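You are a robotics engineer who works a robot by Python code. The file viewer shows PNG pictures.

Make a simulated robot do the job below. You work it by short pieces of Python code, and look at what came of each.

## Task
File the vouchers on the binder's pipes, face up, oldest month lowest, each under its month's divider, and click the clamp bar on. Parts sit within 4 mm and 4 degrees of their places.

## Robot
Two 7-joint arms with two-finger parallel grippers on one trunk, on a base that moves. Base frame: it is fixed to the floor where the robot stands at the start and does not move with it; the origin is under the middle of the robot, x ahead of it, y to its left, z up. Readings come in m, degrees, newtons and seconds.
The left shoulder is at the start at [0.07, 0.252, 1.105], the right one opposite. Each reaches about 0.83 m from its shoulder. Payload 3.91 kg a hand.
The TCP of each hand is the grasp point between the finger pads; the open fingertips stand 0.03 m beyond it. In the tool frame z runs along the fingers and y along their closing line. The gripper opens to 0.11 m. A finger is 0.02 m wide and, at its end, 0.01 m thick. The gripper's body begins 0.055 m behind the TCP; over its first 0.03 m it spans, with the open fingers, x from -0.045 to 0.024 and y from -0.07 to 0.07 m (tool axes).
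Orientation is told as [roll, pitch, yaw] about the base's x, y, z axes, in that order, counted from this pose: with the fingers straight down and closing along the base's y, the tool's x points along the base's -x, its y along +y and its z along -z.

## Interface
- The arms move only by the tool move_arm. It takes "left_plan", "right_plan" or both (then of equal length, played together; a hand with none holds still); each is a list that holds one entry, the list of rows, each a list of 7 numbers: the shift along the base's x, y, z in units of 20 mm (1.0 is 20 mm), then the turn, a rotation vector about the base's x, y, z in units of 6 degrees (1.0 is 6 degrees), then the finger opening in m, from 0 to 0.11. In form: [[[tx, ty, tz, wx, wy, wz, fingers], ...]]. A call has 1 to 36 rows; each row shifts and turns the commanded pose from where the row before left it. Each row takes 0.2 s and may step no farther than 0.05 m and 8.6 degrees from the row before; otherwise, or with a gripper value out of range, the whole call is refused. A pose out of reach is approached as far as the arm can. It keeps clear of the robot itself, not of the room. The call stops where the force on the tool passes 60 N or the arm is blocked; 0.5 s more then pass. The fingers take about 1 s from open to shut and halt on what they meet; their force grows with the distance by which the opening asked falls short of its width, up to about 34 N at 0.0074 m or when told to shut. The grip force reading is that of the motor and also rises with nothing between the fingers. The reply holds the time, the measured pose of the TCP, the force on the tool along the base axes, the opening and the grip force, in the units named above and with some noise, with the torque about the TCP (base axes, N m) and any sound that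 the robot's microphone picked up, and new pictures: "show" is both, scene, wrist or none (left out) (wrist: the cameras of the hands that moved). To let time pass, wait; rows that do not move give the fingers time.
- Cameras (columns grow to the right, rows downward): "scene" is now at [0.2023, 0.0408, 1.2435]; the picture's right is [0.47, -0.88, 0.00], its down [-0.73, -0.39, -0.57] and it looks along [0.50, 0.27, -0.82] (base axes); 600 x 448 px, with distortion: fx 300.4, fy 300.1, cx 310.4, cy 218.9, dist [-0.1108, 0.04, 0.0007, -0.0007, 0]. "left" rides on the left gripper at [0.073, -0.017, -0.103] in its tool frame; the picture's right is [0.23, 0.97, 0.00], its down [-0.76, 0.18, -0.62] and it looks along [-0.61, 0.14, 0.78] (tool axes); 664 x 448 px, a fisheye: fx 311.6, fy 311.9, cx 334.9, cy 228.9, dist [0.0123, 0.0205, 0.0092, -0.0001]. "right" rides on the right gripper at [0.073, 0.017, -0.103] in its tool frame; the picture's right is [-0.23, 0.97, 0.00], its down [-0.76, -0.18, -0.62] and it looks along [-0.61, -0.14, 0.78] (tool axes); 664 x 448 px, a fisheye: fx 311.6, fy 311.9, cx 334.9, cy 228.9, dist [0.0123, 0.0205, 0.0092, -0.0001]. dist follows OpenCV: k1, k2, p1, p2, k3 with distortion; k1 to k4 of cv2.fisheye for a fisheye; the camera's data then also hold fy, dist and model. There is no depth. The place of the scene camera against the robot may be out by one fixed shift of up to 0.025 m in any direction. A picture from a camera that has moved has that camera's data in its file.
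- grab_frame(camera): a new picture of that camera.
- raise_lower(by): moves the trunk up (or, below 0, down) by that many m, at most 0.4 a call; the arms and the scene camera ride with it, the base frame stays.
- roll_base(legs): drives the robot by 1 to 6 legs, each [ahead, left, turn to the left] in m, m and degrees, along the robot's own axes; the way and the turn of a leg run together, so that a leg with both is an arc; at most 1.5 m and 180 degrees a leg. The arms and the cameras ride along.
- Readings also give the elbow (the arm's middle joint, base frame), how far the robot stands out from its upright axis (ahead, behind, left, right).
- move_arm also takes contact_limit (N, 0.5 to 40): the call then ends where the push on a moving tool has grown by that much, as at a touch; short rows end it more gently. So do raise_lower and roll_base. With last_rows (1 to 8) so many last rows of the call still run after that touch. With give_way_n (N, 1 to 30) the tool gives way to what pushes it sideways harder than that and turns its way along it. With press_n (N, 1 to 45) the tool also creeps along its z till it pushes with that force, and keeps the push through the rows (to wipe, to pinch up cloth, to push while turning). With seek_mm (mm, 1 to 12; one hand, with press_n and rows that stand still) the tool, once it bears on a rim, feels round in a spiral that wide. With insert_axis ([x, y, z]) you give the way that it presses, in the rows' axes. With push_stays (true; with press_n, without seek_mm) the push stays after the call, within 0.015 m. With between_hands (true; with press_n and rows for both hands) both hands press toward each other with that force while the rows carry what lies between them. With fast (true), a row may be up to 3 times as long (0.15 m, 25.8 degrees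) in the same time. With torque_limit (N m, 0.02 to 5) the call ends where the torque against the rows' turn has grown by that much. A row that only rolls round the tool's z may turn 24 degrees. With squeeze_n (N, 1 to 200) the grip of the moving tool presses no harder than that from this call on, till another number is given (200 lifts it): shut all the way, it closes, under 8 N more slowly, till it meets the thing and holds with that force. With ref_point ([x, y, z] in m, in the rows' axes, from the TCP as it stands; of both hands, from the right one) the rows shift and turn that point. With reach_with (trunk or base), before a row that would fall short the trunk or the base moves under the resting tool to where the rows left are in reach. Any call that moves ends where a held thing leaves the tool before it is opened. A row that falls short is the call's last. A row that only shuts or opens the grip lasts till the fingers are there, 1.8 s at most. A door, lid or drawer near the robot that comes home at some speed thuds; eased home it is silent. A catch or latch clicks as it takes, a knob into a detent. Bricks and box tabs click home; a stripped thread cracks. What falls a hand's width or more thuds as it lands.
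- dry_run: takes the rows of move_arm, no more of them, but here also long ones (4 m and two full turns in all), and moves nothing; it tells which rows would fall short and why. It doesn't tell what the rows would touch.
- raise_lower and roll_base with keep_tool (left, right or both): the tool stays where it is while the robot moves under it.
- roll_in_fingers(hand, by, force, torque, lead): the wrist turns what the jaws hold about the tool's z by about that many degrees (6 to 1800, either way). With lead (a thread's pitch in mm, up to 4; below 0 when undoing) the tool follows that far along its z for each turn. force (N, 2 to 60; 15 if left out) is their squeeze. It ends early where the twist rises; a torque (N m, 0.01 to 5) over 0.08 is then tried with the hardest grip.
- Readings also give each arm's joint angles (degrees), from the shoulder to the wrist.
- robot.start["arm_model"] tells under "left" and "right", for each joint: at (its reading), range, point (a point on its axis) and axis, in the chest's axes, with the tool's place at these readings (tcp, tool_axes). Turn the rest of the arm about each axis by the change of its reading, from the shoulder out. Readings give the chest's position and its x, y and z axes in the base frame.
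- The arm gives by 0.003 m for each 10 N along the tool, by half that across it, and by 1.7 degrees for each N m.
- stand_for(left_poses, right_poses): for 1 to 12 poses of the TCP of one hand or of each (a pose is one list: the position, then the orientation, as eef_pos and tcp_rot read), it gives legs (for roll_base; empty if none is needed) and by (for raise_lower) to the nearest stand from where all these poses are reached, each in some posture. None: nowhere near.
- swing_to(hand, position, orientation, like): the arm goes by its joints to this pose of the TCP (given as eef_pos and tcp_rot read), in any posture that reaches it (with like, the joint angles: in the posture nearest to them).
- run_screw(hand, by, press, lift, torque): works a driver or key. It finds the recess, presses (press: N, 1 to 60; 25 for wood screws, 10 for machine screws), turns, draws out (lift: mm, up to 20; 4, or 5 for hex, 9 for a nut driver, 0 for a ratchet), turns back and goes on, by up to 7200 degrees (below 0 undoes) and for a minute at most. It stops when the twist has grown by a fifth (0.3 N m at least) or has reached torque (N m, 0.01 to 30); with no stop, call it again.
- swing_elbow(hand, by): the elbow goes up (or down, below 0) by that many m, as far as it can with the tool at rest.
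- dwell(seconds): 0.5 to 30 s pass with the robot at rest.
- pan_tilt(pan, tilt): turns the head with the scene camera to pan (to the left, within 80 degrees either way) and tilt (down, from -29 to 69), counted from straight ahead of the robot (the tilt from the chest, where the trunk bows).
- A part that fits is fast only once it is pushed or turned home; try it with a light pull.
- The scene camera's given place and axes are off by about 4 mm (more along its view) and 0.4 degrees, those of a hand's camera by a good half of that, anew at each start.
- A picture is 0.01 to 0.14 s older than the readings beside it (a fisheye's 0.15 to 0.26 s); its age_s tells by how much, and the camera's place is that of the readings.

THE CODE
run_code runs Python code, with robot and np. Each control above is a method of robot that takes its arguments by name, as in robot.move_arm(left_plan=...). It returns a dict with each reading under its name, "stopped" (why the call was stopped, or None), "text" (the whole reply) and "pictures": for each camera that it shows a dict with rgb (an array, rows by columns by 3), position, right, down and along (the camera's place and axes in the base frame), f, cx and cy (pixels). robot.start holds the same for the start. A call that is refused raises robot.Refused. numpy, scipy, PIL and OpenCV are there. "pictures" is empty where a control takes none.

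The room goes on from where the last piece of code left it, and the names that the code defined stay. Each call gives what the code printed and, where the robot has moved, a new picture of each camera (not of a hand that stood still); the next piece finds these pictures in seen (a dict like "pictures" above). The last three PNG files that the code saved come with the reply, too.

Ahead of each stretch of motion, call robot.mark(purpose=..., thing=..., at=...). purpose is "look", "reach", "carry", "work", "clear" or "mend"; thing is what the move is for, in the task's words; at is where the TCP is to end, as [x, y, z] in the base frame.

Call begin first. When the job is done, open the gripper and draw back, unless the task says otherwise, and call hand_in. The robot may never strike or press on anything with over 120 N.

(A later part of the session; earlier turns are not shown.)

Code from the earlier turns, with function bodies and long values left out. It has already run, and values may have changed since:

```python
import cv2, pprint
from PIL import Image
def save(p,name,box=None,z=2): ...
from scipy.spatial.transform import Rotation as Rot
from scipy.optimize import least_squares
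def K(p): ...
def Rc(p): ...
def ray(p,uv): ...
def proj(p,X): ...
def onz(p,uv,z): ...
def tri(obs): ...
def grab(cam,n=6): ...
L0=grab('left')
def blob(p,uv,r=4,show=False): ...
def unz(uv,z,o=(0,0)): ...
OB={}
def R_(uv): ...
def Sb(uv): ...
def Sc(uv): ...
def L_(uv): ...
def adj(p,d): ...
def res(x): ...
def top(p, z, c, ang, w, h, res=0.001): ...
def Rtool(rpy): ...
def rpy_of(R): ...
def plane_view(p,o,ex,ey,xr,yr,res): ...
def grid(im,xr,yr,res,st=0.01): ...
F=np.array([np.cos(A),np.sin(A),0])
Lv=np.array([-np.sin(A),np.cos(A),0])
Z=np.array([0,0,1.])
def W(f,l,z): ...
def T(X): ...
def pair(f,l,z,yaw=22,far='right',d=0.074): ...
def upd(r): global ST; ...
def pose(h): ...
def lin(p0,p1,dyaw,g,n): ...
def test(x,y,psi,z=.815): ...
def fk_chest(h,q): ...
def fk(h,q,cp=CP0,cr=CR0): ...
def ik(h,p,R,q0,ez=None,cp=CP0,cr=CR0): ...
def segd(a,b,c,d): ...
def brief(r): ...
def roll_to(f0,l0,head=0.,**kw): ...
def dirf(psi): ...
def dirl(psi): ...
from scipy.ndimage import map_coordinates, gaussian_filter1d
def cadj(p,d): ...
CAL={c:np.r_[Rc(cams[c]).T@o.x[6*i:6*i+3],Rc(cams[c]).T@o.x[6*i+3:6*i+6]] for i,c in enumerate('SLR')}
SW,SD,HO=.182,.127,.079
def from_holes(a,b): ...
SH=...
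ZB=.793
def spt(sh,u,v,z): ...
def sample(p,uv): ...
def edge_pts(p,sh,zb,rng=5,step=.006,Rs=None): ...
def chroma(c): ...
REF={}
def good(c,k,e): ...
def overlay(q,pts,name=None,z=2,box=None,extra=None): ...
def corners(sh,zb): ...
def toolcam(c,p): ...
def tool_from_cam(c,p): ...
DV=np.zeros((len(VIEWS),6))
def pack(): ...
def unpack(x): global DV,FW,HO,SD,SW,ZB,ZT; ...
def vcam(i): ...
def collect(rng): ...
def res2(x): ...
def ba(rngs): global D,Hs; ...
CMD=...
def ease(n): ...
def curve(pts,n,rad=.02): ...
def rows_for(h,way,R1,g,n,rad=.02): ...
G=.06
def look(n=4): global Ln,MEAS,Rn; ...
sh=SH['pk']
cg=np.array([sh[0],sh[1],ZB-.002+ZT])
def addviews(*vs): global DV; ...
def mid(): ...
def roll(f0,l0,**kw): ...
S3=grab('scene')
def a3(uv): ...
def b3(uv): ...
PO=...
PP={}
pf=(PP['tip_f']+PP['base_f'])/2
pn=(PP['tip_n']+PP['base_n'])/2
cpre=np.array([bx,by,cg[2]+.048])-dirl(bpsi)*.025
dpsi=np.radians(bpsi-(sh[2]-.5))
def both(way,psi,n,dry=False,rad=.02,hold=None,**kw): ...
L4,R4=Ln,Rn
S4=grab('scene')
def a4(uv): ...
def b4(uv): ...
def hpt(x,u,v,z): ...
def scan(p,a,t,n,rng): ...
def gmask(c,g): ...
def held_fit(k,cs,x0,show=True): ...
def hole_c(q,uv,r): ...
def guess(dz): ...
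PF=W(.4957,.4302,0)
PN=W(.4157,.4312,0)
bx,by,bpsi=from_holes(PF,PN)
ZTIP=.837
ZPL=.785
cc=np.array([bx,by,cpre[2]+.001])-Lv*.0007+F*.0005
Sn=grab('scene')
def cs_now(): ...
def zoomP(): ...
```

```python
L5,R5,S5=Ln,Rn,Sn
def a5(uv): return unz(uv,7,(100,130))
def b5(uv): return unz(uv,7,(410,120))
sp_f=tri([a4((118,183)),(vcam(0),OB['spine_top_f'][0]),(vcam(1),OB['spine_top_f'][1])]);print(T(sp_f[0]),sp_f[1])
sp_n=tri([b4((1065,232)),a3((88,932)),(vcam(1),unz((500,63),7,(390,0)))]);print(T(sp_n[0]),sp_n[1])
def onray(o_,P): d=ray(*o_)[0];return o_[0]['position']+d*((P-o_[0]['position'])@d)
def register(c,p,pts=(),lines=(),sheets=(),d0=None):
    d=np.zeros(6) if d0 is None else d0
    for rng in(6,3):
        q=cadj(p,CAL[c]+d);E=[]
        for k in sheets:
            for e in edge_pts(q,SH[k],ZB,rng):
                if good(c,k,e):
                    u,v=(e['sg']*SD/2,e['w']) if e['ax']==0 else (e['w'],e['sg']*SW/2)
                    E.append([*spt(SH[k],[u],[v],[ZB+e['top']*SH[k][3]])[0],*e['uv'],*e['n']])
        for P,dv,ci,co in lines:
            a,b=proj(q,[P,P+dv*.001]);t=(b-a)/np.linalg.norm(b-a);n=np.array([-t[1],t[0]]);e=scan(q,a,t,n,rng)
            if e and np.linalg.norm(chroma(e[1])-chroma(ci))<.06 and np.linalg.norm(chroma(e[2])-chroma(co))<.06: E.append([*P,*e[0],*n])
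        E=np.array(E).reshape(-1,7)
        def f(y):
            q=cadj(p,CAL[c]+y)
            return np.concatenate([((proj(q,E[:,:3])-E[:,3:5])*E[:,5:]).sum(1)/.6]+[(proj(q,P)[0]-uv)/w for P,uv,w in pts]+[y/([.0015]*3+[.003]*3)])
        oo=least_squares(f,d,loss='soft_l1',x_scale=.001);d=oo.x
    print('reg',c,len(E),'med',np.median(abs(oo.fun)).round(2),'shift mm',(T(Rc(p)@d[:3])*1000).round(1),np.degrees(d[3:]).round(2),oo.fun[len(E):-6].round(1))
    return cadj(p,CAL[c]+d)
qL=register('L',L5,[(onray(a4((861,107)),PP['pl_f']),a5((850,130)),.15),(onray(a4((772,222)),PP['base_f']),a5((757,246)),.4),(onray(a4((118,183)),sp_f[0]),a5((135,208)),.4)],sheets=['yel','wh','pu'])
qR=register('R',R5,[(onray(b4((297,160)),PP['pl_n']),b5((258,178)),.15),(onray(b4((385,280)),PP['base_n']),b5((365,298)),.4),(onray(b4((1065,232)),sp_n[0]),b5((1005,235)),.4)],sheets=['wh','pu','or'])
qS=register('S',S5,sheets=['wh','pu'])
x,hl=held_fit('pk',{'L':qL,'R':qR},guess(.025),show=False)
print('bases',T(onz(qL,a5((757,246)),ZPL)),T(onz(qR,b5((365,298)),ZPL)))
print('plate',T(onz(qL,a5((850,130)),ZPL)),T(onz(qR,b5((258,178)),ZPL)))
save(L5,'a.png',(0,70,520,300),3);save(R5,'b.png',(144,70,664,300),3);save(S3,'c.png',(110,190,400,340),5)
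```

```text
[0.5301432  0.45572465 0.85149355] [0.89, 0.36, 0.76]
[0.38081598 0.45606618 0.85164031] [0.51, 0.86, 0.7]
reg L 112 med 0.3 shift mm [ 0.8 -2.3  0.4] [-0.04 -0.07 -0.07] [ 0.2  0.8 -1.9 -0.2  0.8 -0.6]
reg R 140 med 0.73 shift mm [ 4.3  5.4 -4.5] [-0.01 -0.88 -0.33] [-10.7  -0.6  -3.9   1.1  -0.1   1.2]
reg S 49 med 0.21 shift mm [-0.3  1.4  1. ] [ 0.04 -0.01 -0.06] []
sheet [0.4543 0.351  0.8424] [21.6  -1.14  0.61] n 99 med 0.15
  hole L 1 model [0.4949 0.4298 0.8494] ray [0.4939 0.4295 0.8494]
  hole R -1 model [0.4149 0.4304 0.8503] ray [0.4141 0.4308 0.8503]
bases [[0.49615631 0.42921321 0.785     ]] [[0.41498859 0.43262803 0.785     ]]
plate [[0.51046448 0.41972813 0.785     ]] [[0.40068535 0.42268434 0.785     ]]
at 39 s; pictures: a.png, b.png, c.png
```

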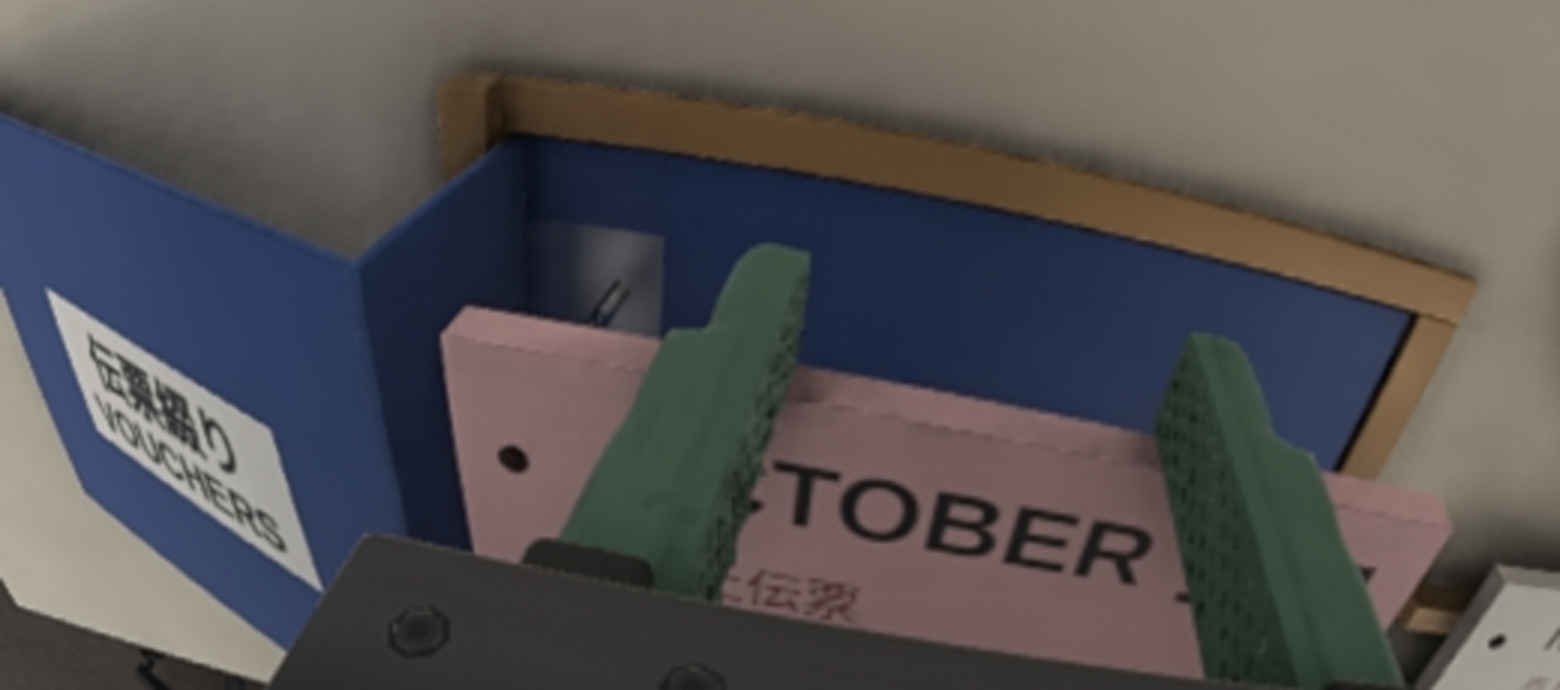

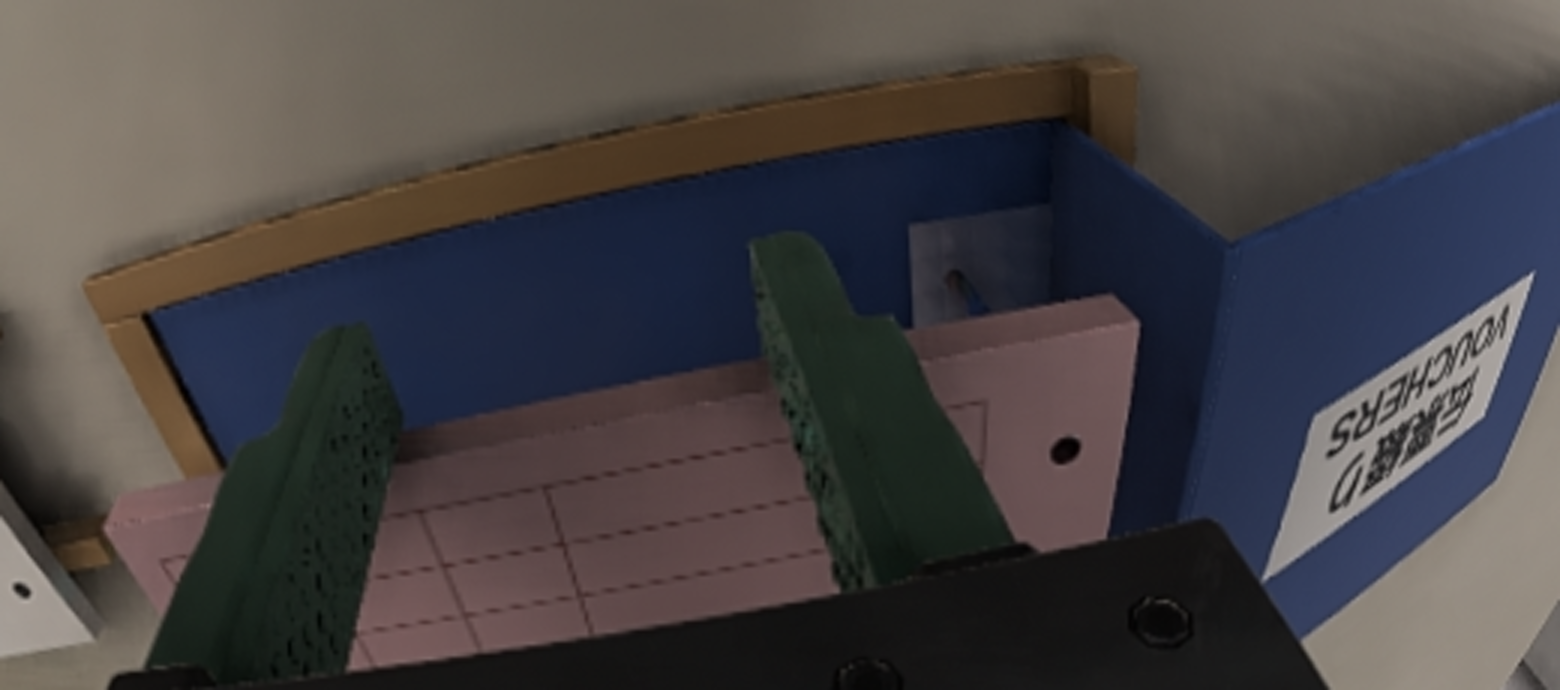

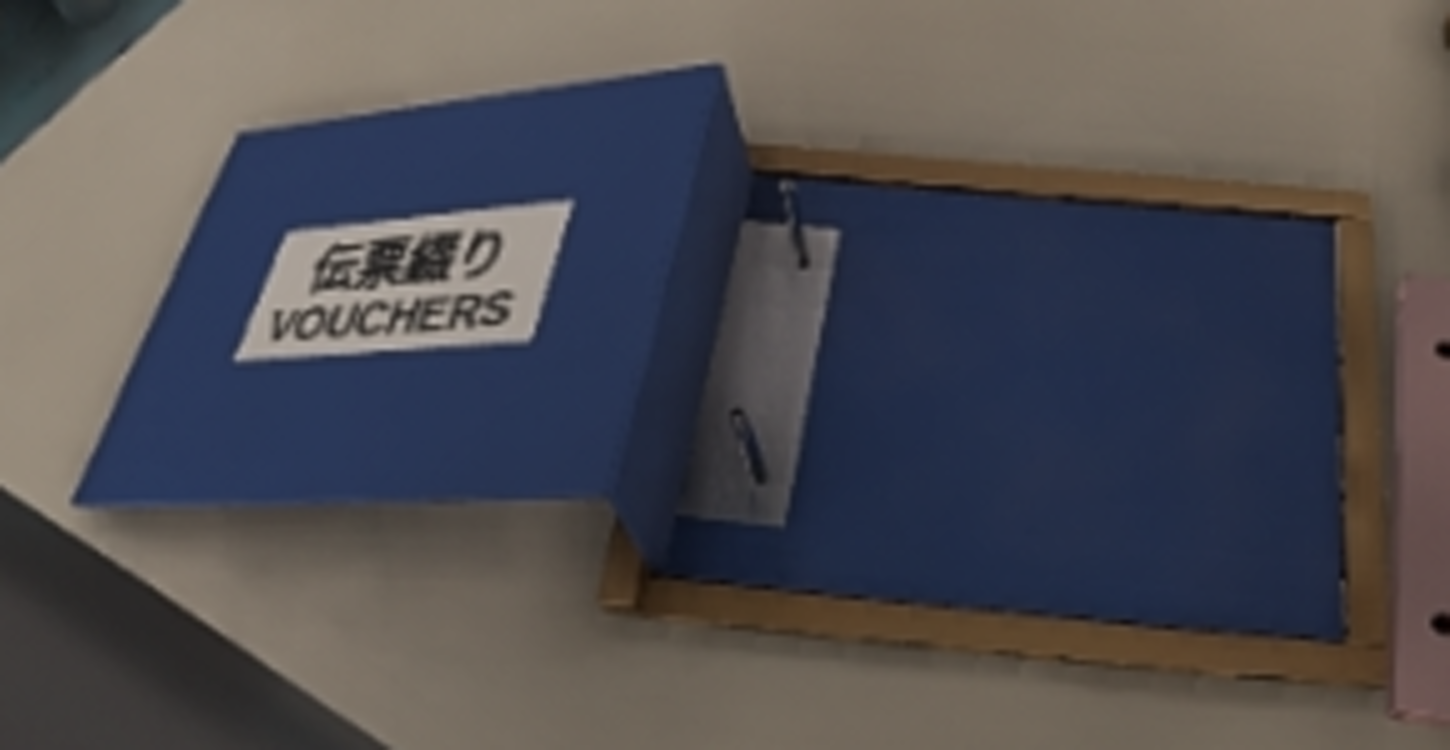

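```python
BM=dict(f=.4557,l=.4307,psi=21.3,su=.075,svo=.027,cz0=.8495,cz1=.787,th=.002,lu=.026,lv0=.075,lv1=.175,cve=.22,fo=.088,fi=.076,off=0.,fvo=.199,fvi=.187,zf=.787,zt=.782,pu=.055,pv=.010,zp=.785,ztip=.835,fpsi=0.)
def bw(m,P,frame=False):
    P=np.array(P,float).reshape(-1,3);a=m['psi']+(m['fpsi'] if frame else 0);return W(m['f'],m['l'],0)+np.outer(P[:,0],dirf(a))+np.outer(P[:,1],dirl(a))+np.outer(P[:,2],Z)
def blines(m,sg):
    cz=lambda v,t=0:m['cz0']+(m['cz1']-m['cz0'])*(v-.03)/.17+t*m['th']
    Ls=[([sg*m['su'],m['svo'],.797],[sg*m['su'],m['svo'],.846],'b*',0),
     ([sg*m['su'],.035,cz(.035)],[sg*m['su'],.2,cz(.2)],'b*',0),([-sg*m['su'],.035,cz(.035,1)],[-sg*m['su'],.2,cz(.2,1)],'bn',0),
     ([-.068,m['cve'],cz(m['cve'],1)],[.068,m['cve'],cz(m['cve'],1)],'bn',0)]
    for s_ in(1,-1): Ls.append(([s_*m['lu'],.082,cz(.082,1)],[s_*m['lu'],.165,cz(.165,1)],'bn',0))
    for v in(m['lv0'],m['lv1']): Ls.append(([-.021,v,cz(v,1)],[.021,v,cz(v,1)],'bn',0))
    Ls+=[([sg*m['fi']+m['off'],-.18,m['zf']],[sg*m['fi']+m['off'],.02,m['zf']],'bw',1),([-sg*m['fo']+m['off'],-.19,m['zf']],[-sg*m['fo']+m['off'],.015,m['zf']],'wn',1),
      ([-.082,-m['fvo'],m['zf']],[.082,-m['fvo'],m['zf']],'wn',1),
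      ([sg*m['pu'],-.006,m['zp']],[sg*m['pu'],.018,m['zp']],'pl',0),([-.051,-m['pv'],m['zp']],[.051,-m['pv'],m['zp']],'pl',0)]
    return [(bw(m,a,fr)[0],bw(m,b,fr)[0],ty) for a,b,ty,fr in Ls]
def cls(c):
    h=chroma(c)
    if h[2]>.42 and h[0]<.27: return 'b'
    if h[0]>.40 and h[2]<.255 and h[1]<.37: return 'w'
    if abs(h[0]-.36)<.035 and abs(h[1]-.338)<.015 and c.mean()>45: return 'n'
    return '?'
def bedges(c,q,m,rng,g=None,plate=True):
    sg=1 if (q['position']-W(m['f'],m['l'],0))@F>0 else -1;E=[]
    mk=gmask(c,g) if c!='S' else np.zeros((448,664))
    for j,(A_,B_,ty) in enumerate(blines(m,sg)):
        if ty=='pl' and not plate: continue
        if j==10 and q['position']@Lv<.235: continue
        n=max(3,int(np.linalg.norm(np.diff(proj(q,[A_,B_]),axis=0))/3));n=min(n,50);ts=np.linspace(0,1,n)
        a=proj(q,A_+np.outer(ts,B_-A_));b=proj(q,A_+np.outer(ts+.01,B_-A_))
        for i in range(n):
            if not(0<=a[i,0]<663 and 0<=a[i,1]<447) or mk[int(a[i,1]),int(a[i,0])]: continue
            t=b[i]-a[i];t/=np.linalg.norm(t);nn=np.array([-t[1],t[0]]);e=scan(q,a[i],t,nn,rng)
            if not e: continue
            k2={cls(e[1]),cls(e[2])}
            if ty=='pl': ok='b' in k2 and max(chroma(e[1])[0],chroma(e[2])[0])<.35 and min(chroma(e[1])[2],chroma(e[2])[2])>.33
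            elif ty=='b*': ok='b' in k2 and len(k2)==2 and min(chroma(e[1])[2],chroma(e[2])[2])<.35 and max(chroma(e[1])[1],chroma(e[2])[1])>.315
            else: ok=k2==set(ty)
            if ok: E.append([j,ts[i],*e[0],*nn])
    return sg,np.array(E).reshape(-1,6)
def bres(q,m,sg,E):
    Ls=blines(m,sg);A_=np.array([l[0] for l in Ls])[E[:,0].astype(int)];B_=np.array([l[1] for l in Ls])[E[:,0].astype(int)]
    return ((proj(q,A_+(B_-A_)*E[:,1:2])-E[:,2:4])*E[:,4:]).sum(1) if len(E) else np.zeros(0)
BV=[('S',vcam(0),None,.4),('L',vcam(1),.11,.4),('S',vcam(13),None,.4),('L',vcam(14),G,.4),('R',vcam(15),G,.8),('L',vcam(17),G,.6),('R',cadj(R4,CAL['R']),G,1),('L',qL,G,.7),('R',cadj(R5,CAL['R']),G,1)]
PT=[(0,1,'ztip',OB['tip_f'][0]),(1,1,'ztip',OB['tip_f'][1]),(0,1,'zp',OB['base_f'][0]),(1,1,'zp',OB['base_f'][1]),(0,-1,'zp',OB['base_n'][0]),(1,-1,'zp',OB['base_n'][1]),(1,-1,'ztip',PO['tip_n'][0][1]),
(2,1,'ztip',a3((467,243))[1]),(2,1,'zp',a3((502,413))[1]),(2,-1,'ztip',a3((356,750))[1]),(2,-1,'zp',a3((407,886))[1]),(4,1,'ztip',b3((650,1064))[1]),(4,1,'zp',b3((393,776))[1]),(4,-1,'zp',b3((582,194))[1]),
(5,1,'ztip',a4((547,503))[1]),(5,1,'zp',a4((772,222))[1]),(6,-1,'ztip',b4((620,558))[1]),(6,-1,'zp',b4((385,280))[1]),(7,1,'zp',a5((757,246))),(8,-1,'zp',b5((365,298)))]
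bk=list(BM);b0=np.array([BM[k] for k in bk]);sc=np.array([1 if 'psi' in k else .004 for k in bk]);y=np.r_[b0,np.zeros(6*len(BV))]
for rng in(7,5,3,2.5):
    m=dict(zip(bk,y));dv=y[len(bk):].reshape(-1,6)
    EE=[bedges(c,cadj(q,d),m,rng,g) for (c,q,g,w),d in zip(BV,dv)]
    def f(y):
        m=dict(zip(bk,y));dv=y[len(bk):].reshape(-1,6);C=[cadj(v[1],d) for v,d in zip(BV,dv)]
        r=[bres(q,m,*e)/.5 for q,e in zip(C,EE)]+[(proj(C[i],bw(m,[sg*.04,0,m[z]]))[0]-uv)/.4 for i,sg,z,uv in PT]
        return np.concatenate(r+[(y[:len(bk)]-b0)/sc]+[d/([.0012]*3+[.002]*3)/v[3] for v,d in zip(BV,dv)])
    oo=least_squares(f,y,loss='cauchy',f_scale=1.5,x_scale='jac',max_nfev=20);y=oo.x;print([len(e[1]) for e in EE],np.median(abs(oo.fun)))
BM=dict(zip(bk,y));dv=y[len(bk):].reshape(-1,6);print({k:round(float(v),4) for k,v in BM.items()});print(dv.round(4))
C=[cadj(v[1],d) for v,d in zip(BV,dv)]
print([(i,(proj(C[i],bw(BM,[sg*.04,0,BM[z]]))[0]-uv).round(1).tolist()) for i,sg,z,uv in PT])
def pipes(): return bw(BM,[[sg*.04,0,z] for sg in(1,-1) for z in(BM['zp'],BM['ztip'])])
print(T(pipes()).round(4))
Image.fromarray(np.vstack([overlay(C[i],EE[i][1][:,2:4],z=2.2,box=(0,70,664,330),extra=proj(C[i],pipes())) for i in(7,8)])).save('a.png')
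x,hl=held_fit('pk',{'L':C[7],'R':C[8]},guess(.025),show=False)
```

```text
[55, 235, 190, 96, 51, 204, 189, 235, 234] 0.16825566695874739
[58, 281, 192, 98, 53, 200, 184, 234, 233] 0.16396391997459295
[91, 302, 232, 100, 66, 207, 190, 238, 240] 0.15954230505927408
[91, 302, 234, 101, 64, 208, 192, 239, 240] 0.15978164221685712
{'f': 0.4554, 'l': 0.4304, 'psi': 21.6712, 'su': 0.074, 'svo': 0.028, 'cz0': 0.8478, 'cz1': 0.7904, 'th': 0.0041, 'lu': 0.0253, 'lv0': 0.0655, 'lv1': 0.1796, 'cve': 0.2249, 'fo': 0.0889, 'fi': 0.0756, 'off': -0.0001, 'fvo': 0.1979, 'fvi': 0.187, 'zf': 0.7861, 'zt': 0.782, 'pu': 0.0549, 'pv': 0.0102, 'zp': 0.7856, 'ztip': 0.8356, 'fpsi': 0.0372}
[[ 0.     -0.0001 -0.0001  0.0002 -0.0002  0.0005]
 [ 0.     -0.0001  0.0001  0.0002  0.0004  0.0001]
 [-0.0001 -0.      0.0005  0.0003 -0.0001 -0.0002]
 [ 0.0002  0.0008 -0.0006 -0.0003 -0.0003  0.0001]
 [-0.0006 -0.0005 -0.0004 -0.      0.0001  0.0002]
 [-0.0004 -0.0003 -0.0001 -0.0031 -0.0002 -0.0003]
 [-0.0003 -0.0011 -0.0009 -0.0046 -0.0016  0.0021]
 [-0.0009 -0.0004  0.0005 -0.0025  0.0011  0.0002]
 [-0.0015  0.001   0.0003 -0.0042  0.0007 -0.0015]]
[(0, [0.1, 0.0]), (1, [-0.5, -1.1]), (0, [-0.8, 0.2]), (1, [-0.2, -0.2]), (0, [-0.1, 0.0]), (1, [0.0, -0.2]), (1, [-0.4, -0.2]), (2, [-0.2, 0.0]), (2, [0.2, 0.3]), (2, [0.1, -0.3]), (2, [0.2, 0.4]), (4, [0.4, 0.3]), (4, [-0.6, 0.1]), (4, [-0.0, 0.1]), (5, [-0.0, -0.2]), (5, [-0.3, 0.6]), (6, [0.7, -0.5]), (6, [-0.1, 0.2]), (7, [-1.1, 0.8]), (8, [-0.2, -0.3])]
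[[0.4954 0.4302 0.7856]
 [0.4954 0.4302 0.8356]
 [0.4154 0.4306 0.7856]
 [0.4154 0.4306 0.8356]]
sheet [0.4554 0.35   0.8431] [21.54 -0.91 -0.58] n 103 med 0.22
  hole L 1 model [0.4959 0.4288 0.8512] ray [0.4955 0.4288 0.8512]
  hole R -1 model [0.4159 0.4294 0.8504] ray [0.4165 0.4293 0.8504]
at 39 s; pictures: a.png
```

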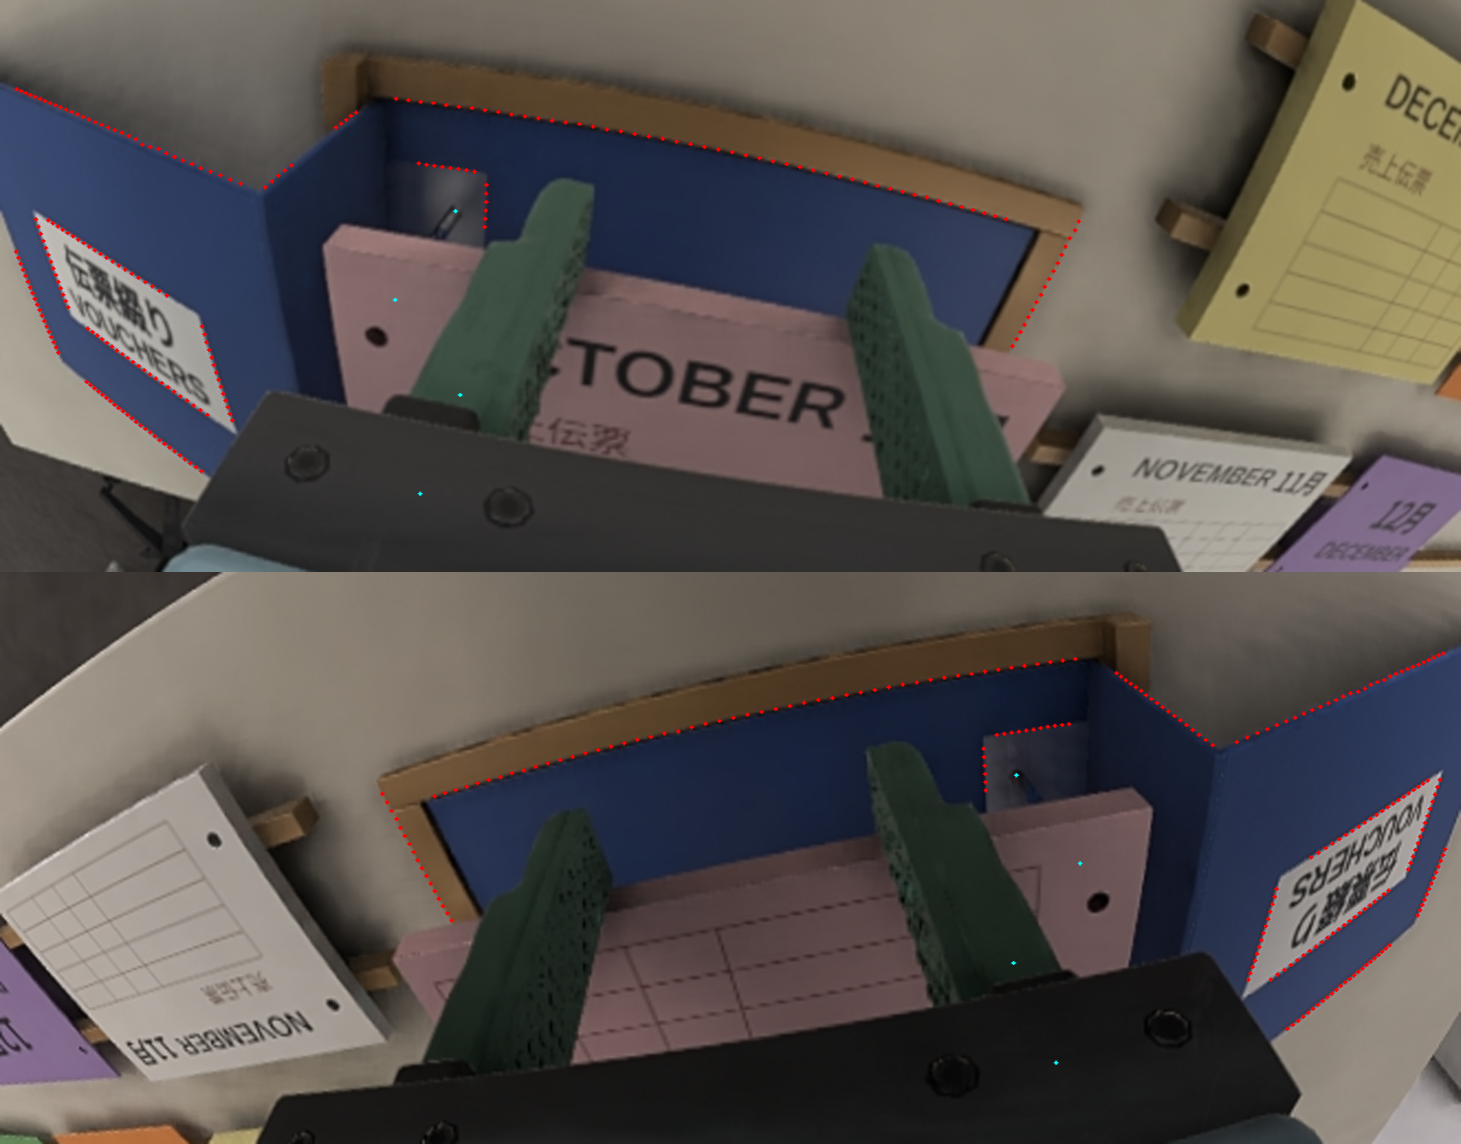

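```python
def breg(c,p,plate=False,g=None):
    d=np.zeros(6);d0=np.r_[0,0,0,-.003,0,0] if c!='S' else np.zeros(6)
    for rng in(7,4,2.5):
        sg,E=bedges(c,cadj(p,CAL[c]+d),BM,rng,G if g is None else g,plate)
        f=lambda y:np.r_[bres(cadj(p,CAL[c]+y),BM,sg,E)/.5,(y-d0)/([.0015]*3+[.0025]*3)]
        oo=least_squares(f,d,loss='cauchy',f_scale=1.5 if rng<7 else 4,x_scale=.001);d=oo.x
    print('  reg',c,len(E),'med',np.median(abs(oo.fun)).round(2),'shift mm',(T(Rc(p)@d[:3])*1000).round(1),np.degrees(d[3:]).round(2))
    return cadj(p,CAL[c]+d)
def measure(k,dz,plate=False,show=True):
    global cs,x,err
    look(6);cs={'L':breg('L',Ln,plate),'R':breg('R',Rn,plate)}
    x,hl=held_fit(k,cs,guess(dz),show=show)
    Hb=hpt(x,[.04,-.04],[HO,HO],[0,0]);e=Hb-pipes()[[1,3]];err=e.mean(0)*[1,1,0]
    print('  hole bottoms minus pipe tips mm',(T(e)*1000).round(1).tolist(),'yaw err',round(x[3]-BM['psi'],2))
PP={'a':pipes()[1],'b':pipes()[3]}
cc=cc+Lv*.0013-F*.0005-Z*.003;psi=bpsi+.05
r=both([(cc,.074)],psi,2,hold=10);measure('pk',.025,True)
```

```text
t 40.2 stopped: None base [-0.1158, 0.356, -0.6] chest [-0.0569, 0.3532, 1.1155]
  left T [0.5271 0.3516 0.8664] [0.3, 0.8, -158.6] F [ 8.5  0.7 -1.2] M [-0.03 -0.17 -0.03] g 0.0607 [117.9, 42.1, -96.9, 112.9, 85.2, -83.0, -86.9]
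  right T [0.3808 0.3519 0.865 ] [0.1, 0.5, 21.2] F [-8.8 -0.3 -1.7] M [ 0.08  0.19 -0.11] g 0.0599 [116.3, -7.0, -96.1, 100.4, 86.6, -84.9, 85.8]
  {"left joints allow a turn about the tool's z of": [80.0, -260.0], "right joints allow a turn about the tool's z of": [90.0, -250.0]}
  left by cam [0.5275 0.3521 0.8668] [   0.27    0.6  -158.7 ] minus cmd mm [-1.2  0.6  2. ]
  right by cam [0.381  0.351  0.8645] [ 0.13  0.59 21.39] minus cmd mm [ 0.3 -2.3 -0.3]
  reg L 240 med 0.15 shift mm [ 1.3 -0.8 -0.2] [-0.21 -0.04  0.01]
  reg R 238 med 0.1 shift mm [-1.3  0.8  0.1] [-0.17 -0.11  0.07]
sheet [0.4541 0.3523 0.8407] [21.21 -0.77 -0.1 ] n 106 med 0.18
  hole L 1 model [0.4952 0.4308 0.8487] ray [0.4947 0.4308 0.8487]
  hole R -1 model [0.4152 0.4319 0.8486] ray [0.4155 0.4319 0.8486]
  hole bottoms minus pipe tips mm [[-0.2, 0.5, 4.1], [-0.2, 1.2, 4.0]] yaw err -0.46
at 40 s; pictures: scene, right, c.png
```

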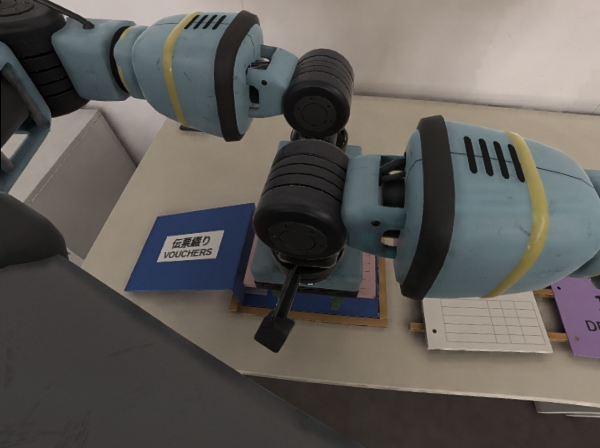

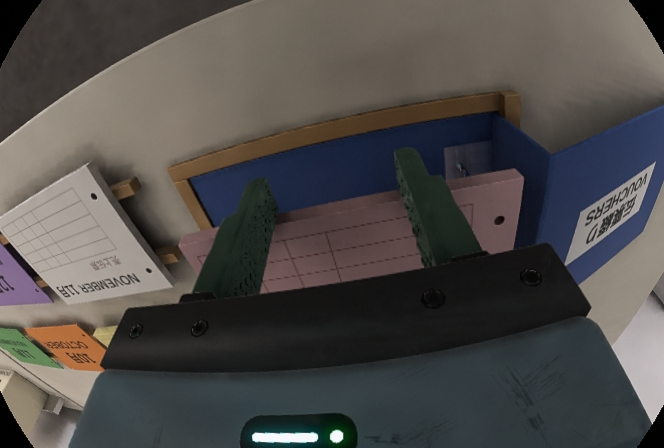

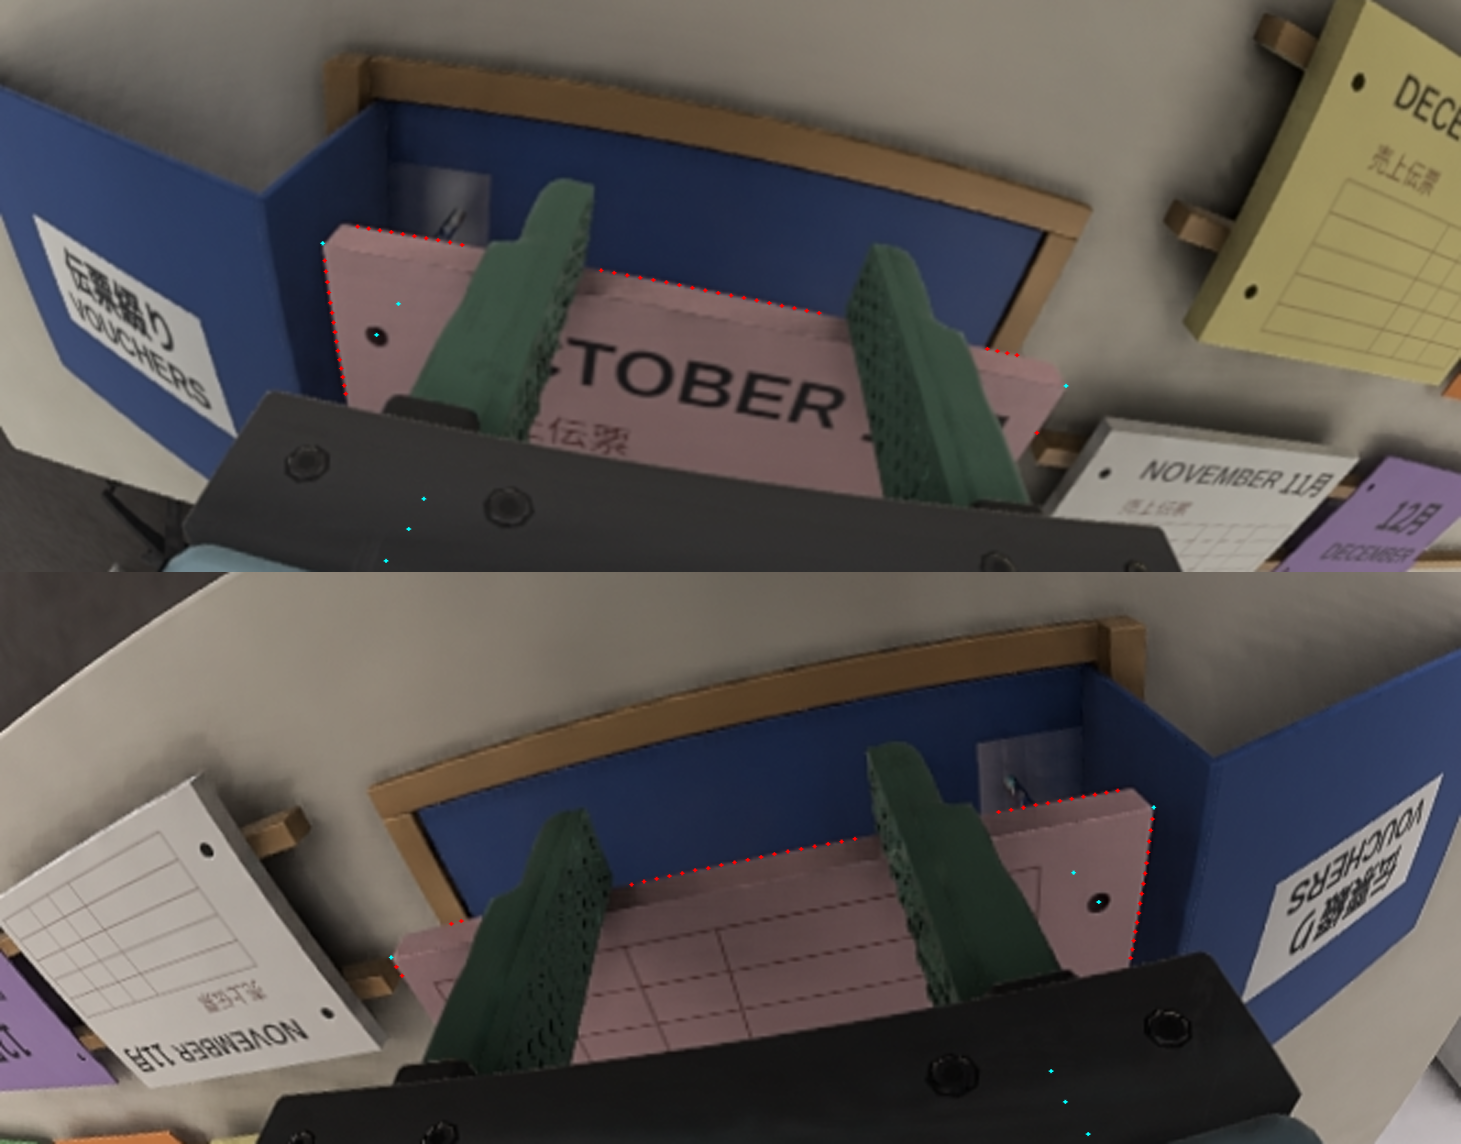

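```python
c1=cc-Lv*.0005+F*.0003-Z*.001;cc=c1-Z*.014;psi+=.15
r=both([(c1,.074),(cc,.074)],psi,7,hold=10,contact_limit=2.5,rad=.0005);measure('pk',.025,True)
```

```text
t 41.6 stopped: stopped in row 5 (left hand): the force on the tool changed by as much as was asked; the commanded pose now lies on the row's line, as far along as the tool got base [-0.1158, 0.356, -0.6] chest [-0.0571, 0.3531, 1.1155]
  left T [0.5272 0.3521 0.8586] [0.3, 0.9, -158.6] F [0.1 0.8 0.1] M [ 0.03 -0.02 -0.02] g 0.0601 [117.2, 42.0, -97.2, 112.8, 84.2, -82.5, -86.8]
  right T [0.3802 0.3519 0.8589] [0.1, 0.8, 21.3] F [ 0.4 -0.8  0.6] M [-0.03 -0.03  0.01] g 0.0594 [115.6, -7.0, -96.7, 99.9, 86.0, -84.6, 85.5]
  {"left joints allow a turn about the tool's z of": [80.0, -260.0], "right joints allow a turn about the tool's z of": [90.0, -250.0], 'stopped in row 5 (left hand)': "the force on the tool changed by as much as was asked; the commanded pose now lies on the row's line, as far along as the tool got"}
  left by cam [0.5275 0.3522 0.8599] [   0.36    0.83 -158.63] minus cmd mm [-1.5  1.1 10. ]
  right by cam [0.3812 0.3522 0.858 ] [1.000e-02 8.100e-01 2.149e+01] minus cmd mm [ 0.2 -0.4  8.1]
  reg L 211 med 0.17 shift mm [ 2.1 -1.2 -0.7] [-0.16 -0.13  0.03]
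  reg R 221 med 0.12 shift mm [-1.2 -0.8 -2.2] [-0.19 -0.05  0.2 ]
sheet [0.4529 0.3509 0.833 ] [20.49 -3.33 -0.39] n 63 med 0.15
  hole L 1 model [0.4949 0.4292 0.8377] ray [0.4948 0.4306 0.8377]
  hole R -1 model [0.415  0.4313 0.8371] ray [0.4151 0.4313 0.8371]
  hole bottoms minus pipe tips mm [[-0.4, -1.5, -6.9], [-0.4, 0.1, -7.4]] yaw err -1.18
at 42 s; pictures: scene, right, left, c.png
```

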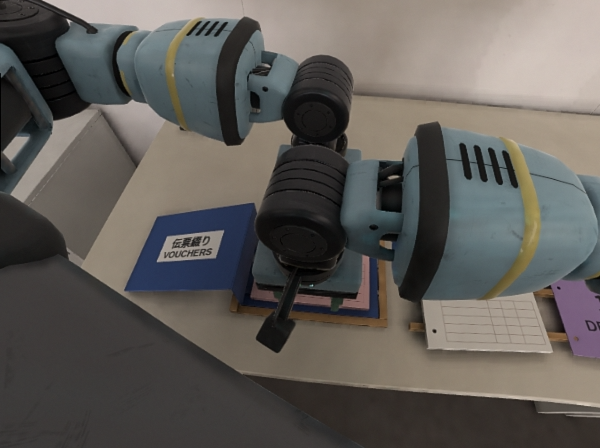

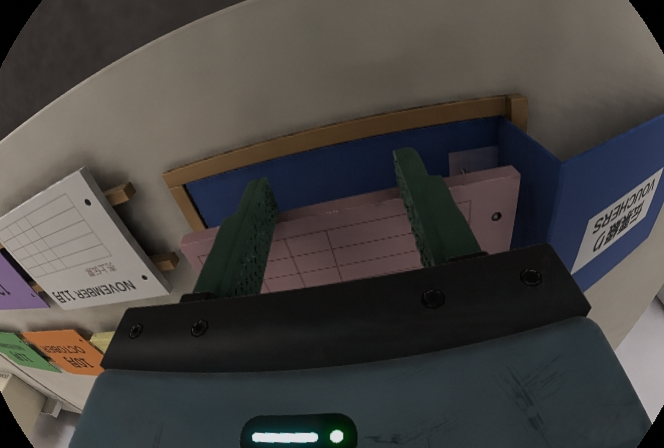

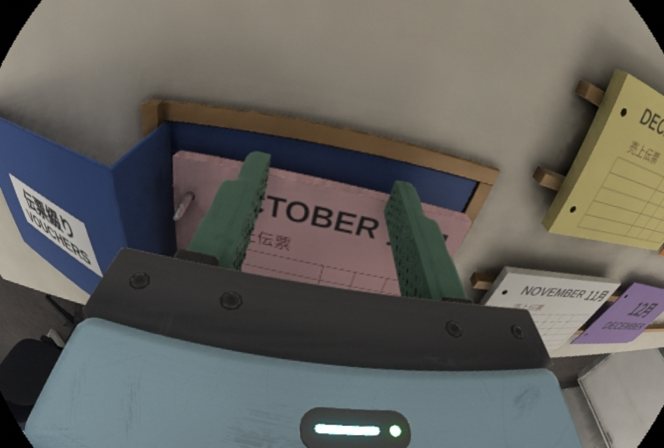

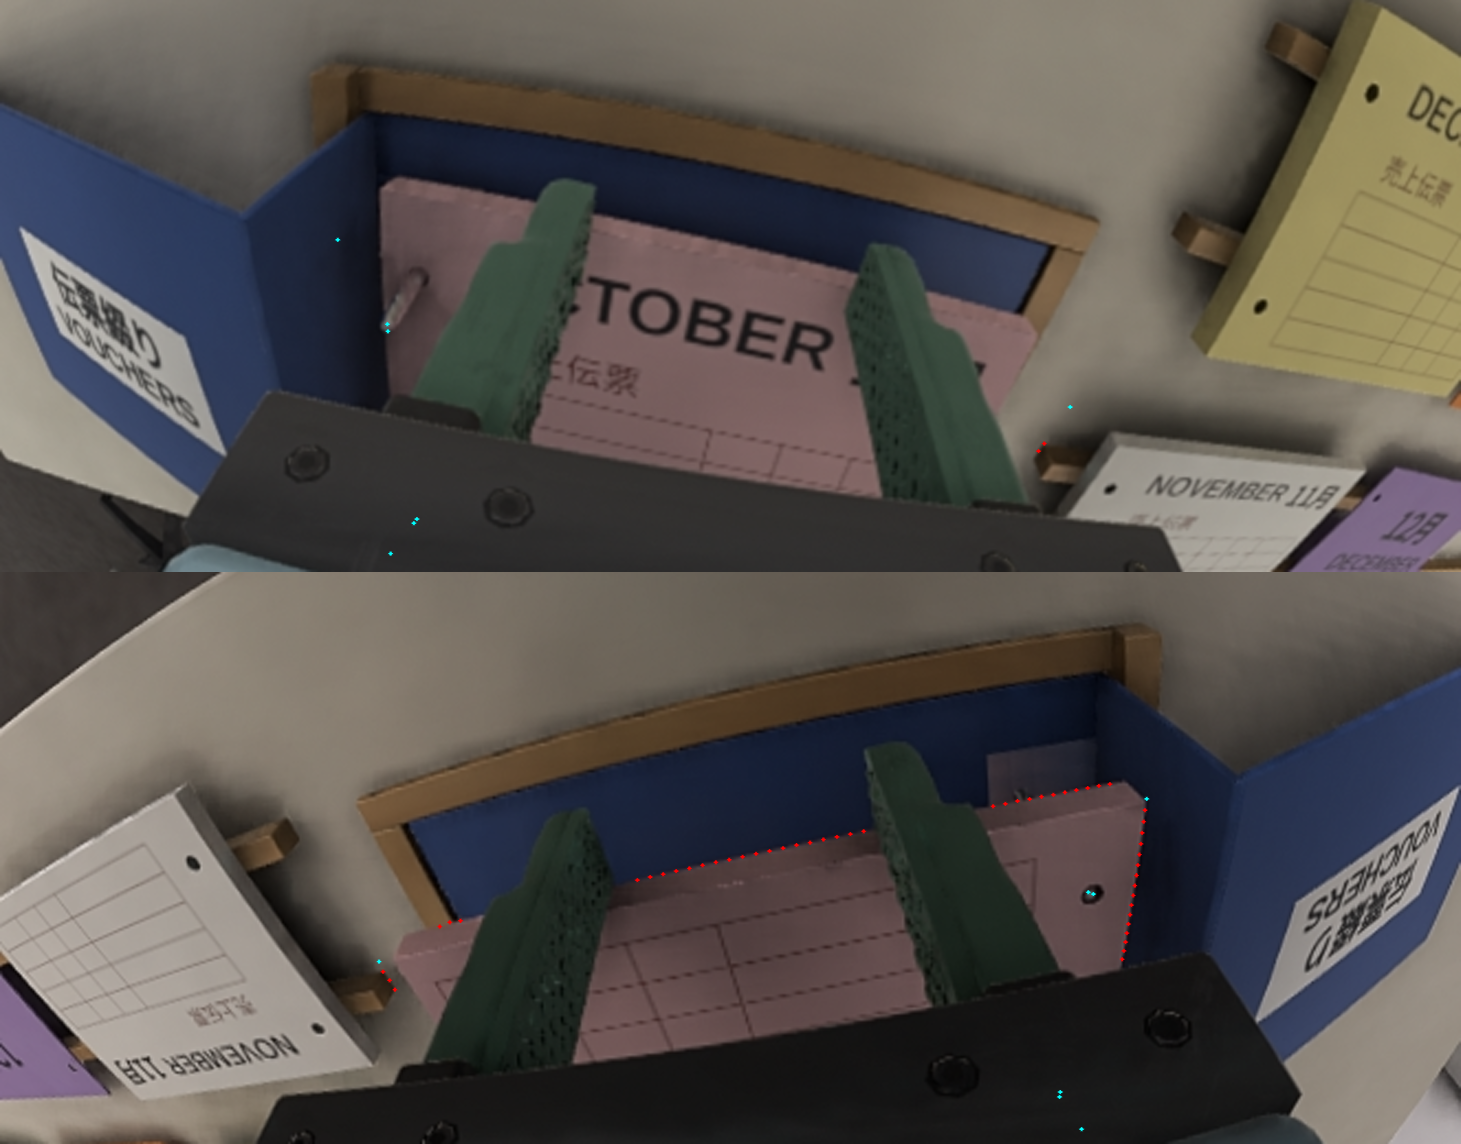

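```python
print(Ln['age_s'],Rn['age_s'])
r=robot.dwell(seconds=0.5);brief(r);look(6);Sn=grab('scene')
cs={'L':breg('L',Ln),'R':breg('R',Rn)}
x,hl=held_fit('pk',cs,np.r_[bw(BM,[0,-HO,.786])[0],BM['psi'],0,0])
```

```text
0.168 0.214
t 42.1 stopped: None base [-0.1158, 0.356, -0.6] chest [-0.057, 0.3532, 1.1155]
  left T [0.5275 0.3521 0.8583] [0.3, 0.8, -158.5] F [ 0.3  0.6 -0.3] M [ 0.01 -0.    0.01] g 0.0601 [117.1, 42.0, -97.1, 112.7, 84.3, -82.5, -86.9]
  right T [0.3803 0.3519 0.8588] [0.0, 0.6, 21.3] F [-0.5 -0.4 -0.3] M [ 0.03 -0.02  0.02] g 0.0594 [115.6, -7.0, -96.7, 100.0, 85.9, -84.6, 85.6]
  {'left_mean force': [-0.18, -0.11, 0.07], 'right_mean force': [0.23, 0.18, -0.09]}
  left by cam [0.5279 0.3523 0.8596] [   0.36    0.7  -158.57] minus cmd mm [-1.1  1.1  9.8]
  right by cam [0.3812 0.3521 0.8579] [1.000e-02 7.200e-01 2.152e+01] minus cmd mm [ 0.2 -0.4  8. ]
  reg L 229 med 0.15 shift mm [ 1.5 -1.  -0.3] [-0.23 -0.13  0.  ]
  reg R 215 med 0.15 shift mm [-0.8 -1.  -0.4] [-0.18 -0.05  0.24]
sheet [0.4546 0.352  0.7858] [21.6   0.21 -0.14] n 142 med 0.17
  hole L 1 model [0.4951 0.4306 0.7952] ray [0.493  0.4307 0.7952]
  hole R -1 model [0.4151 0.4311 0.795 ] ray [0.4162 0.4338 0.795 ]
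at 42 s; pictures: scene, c.png
```

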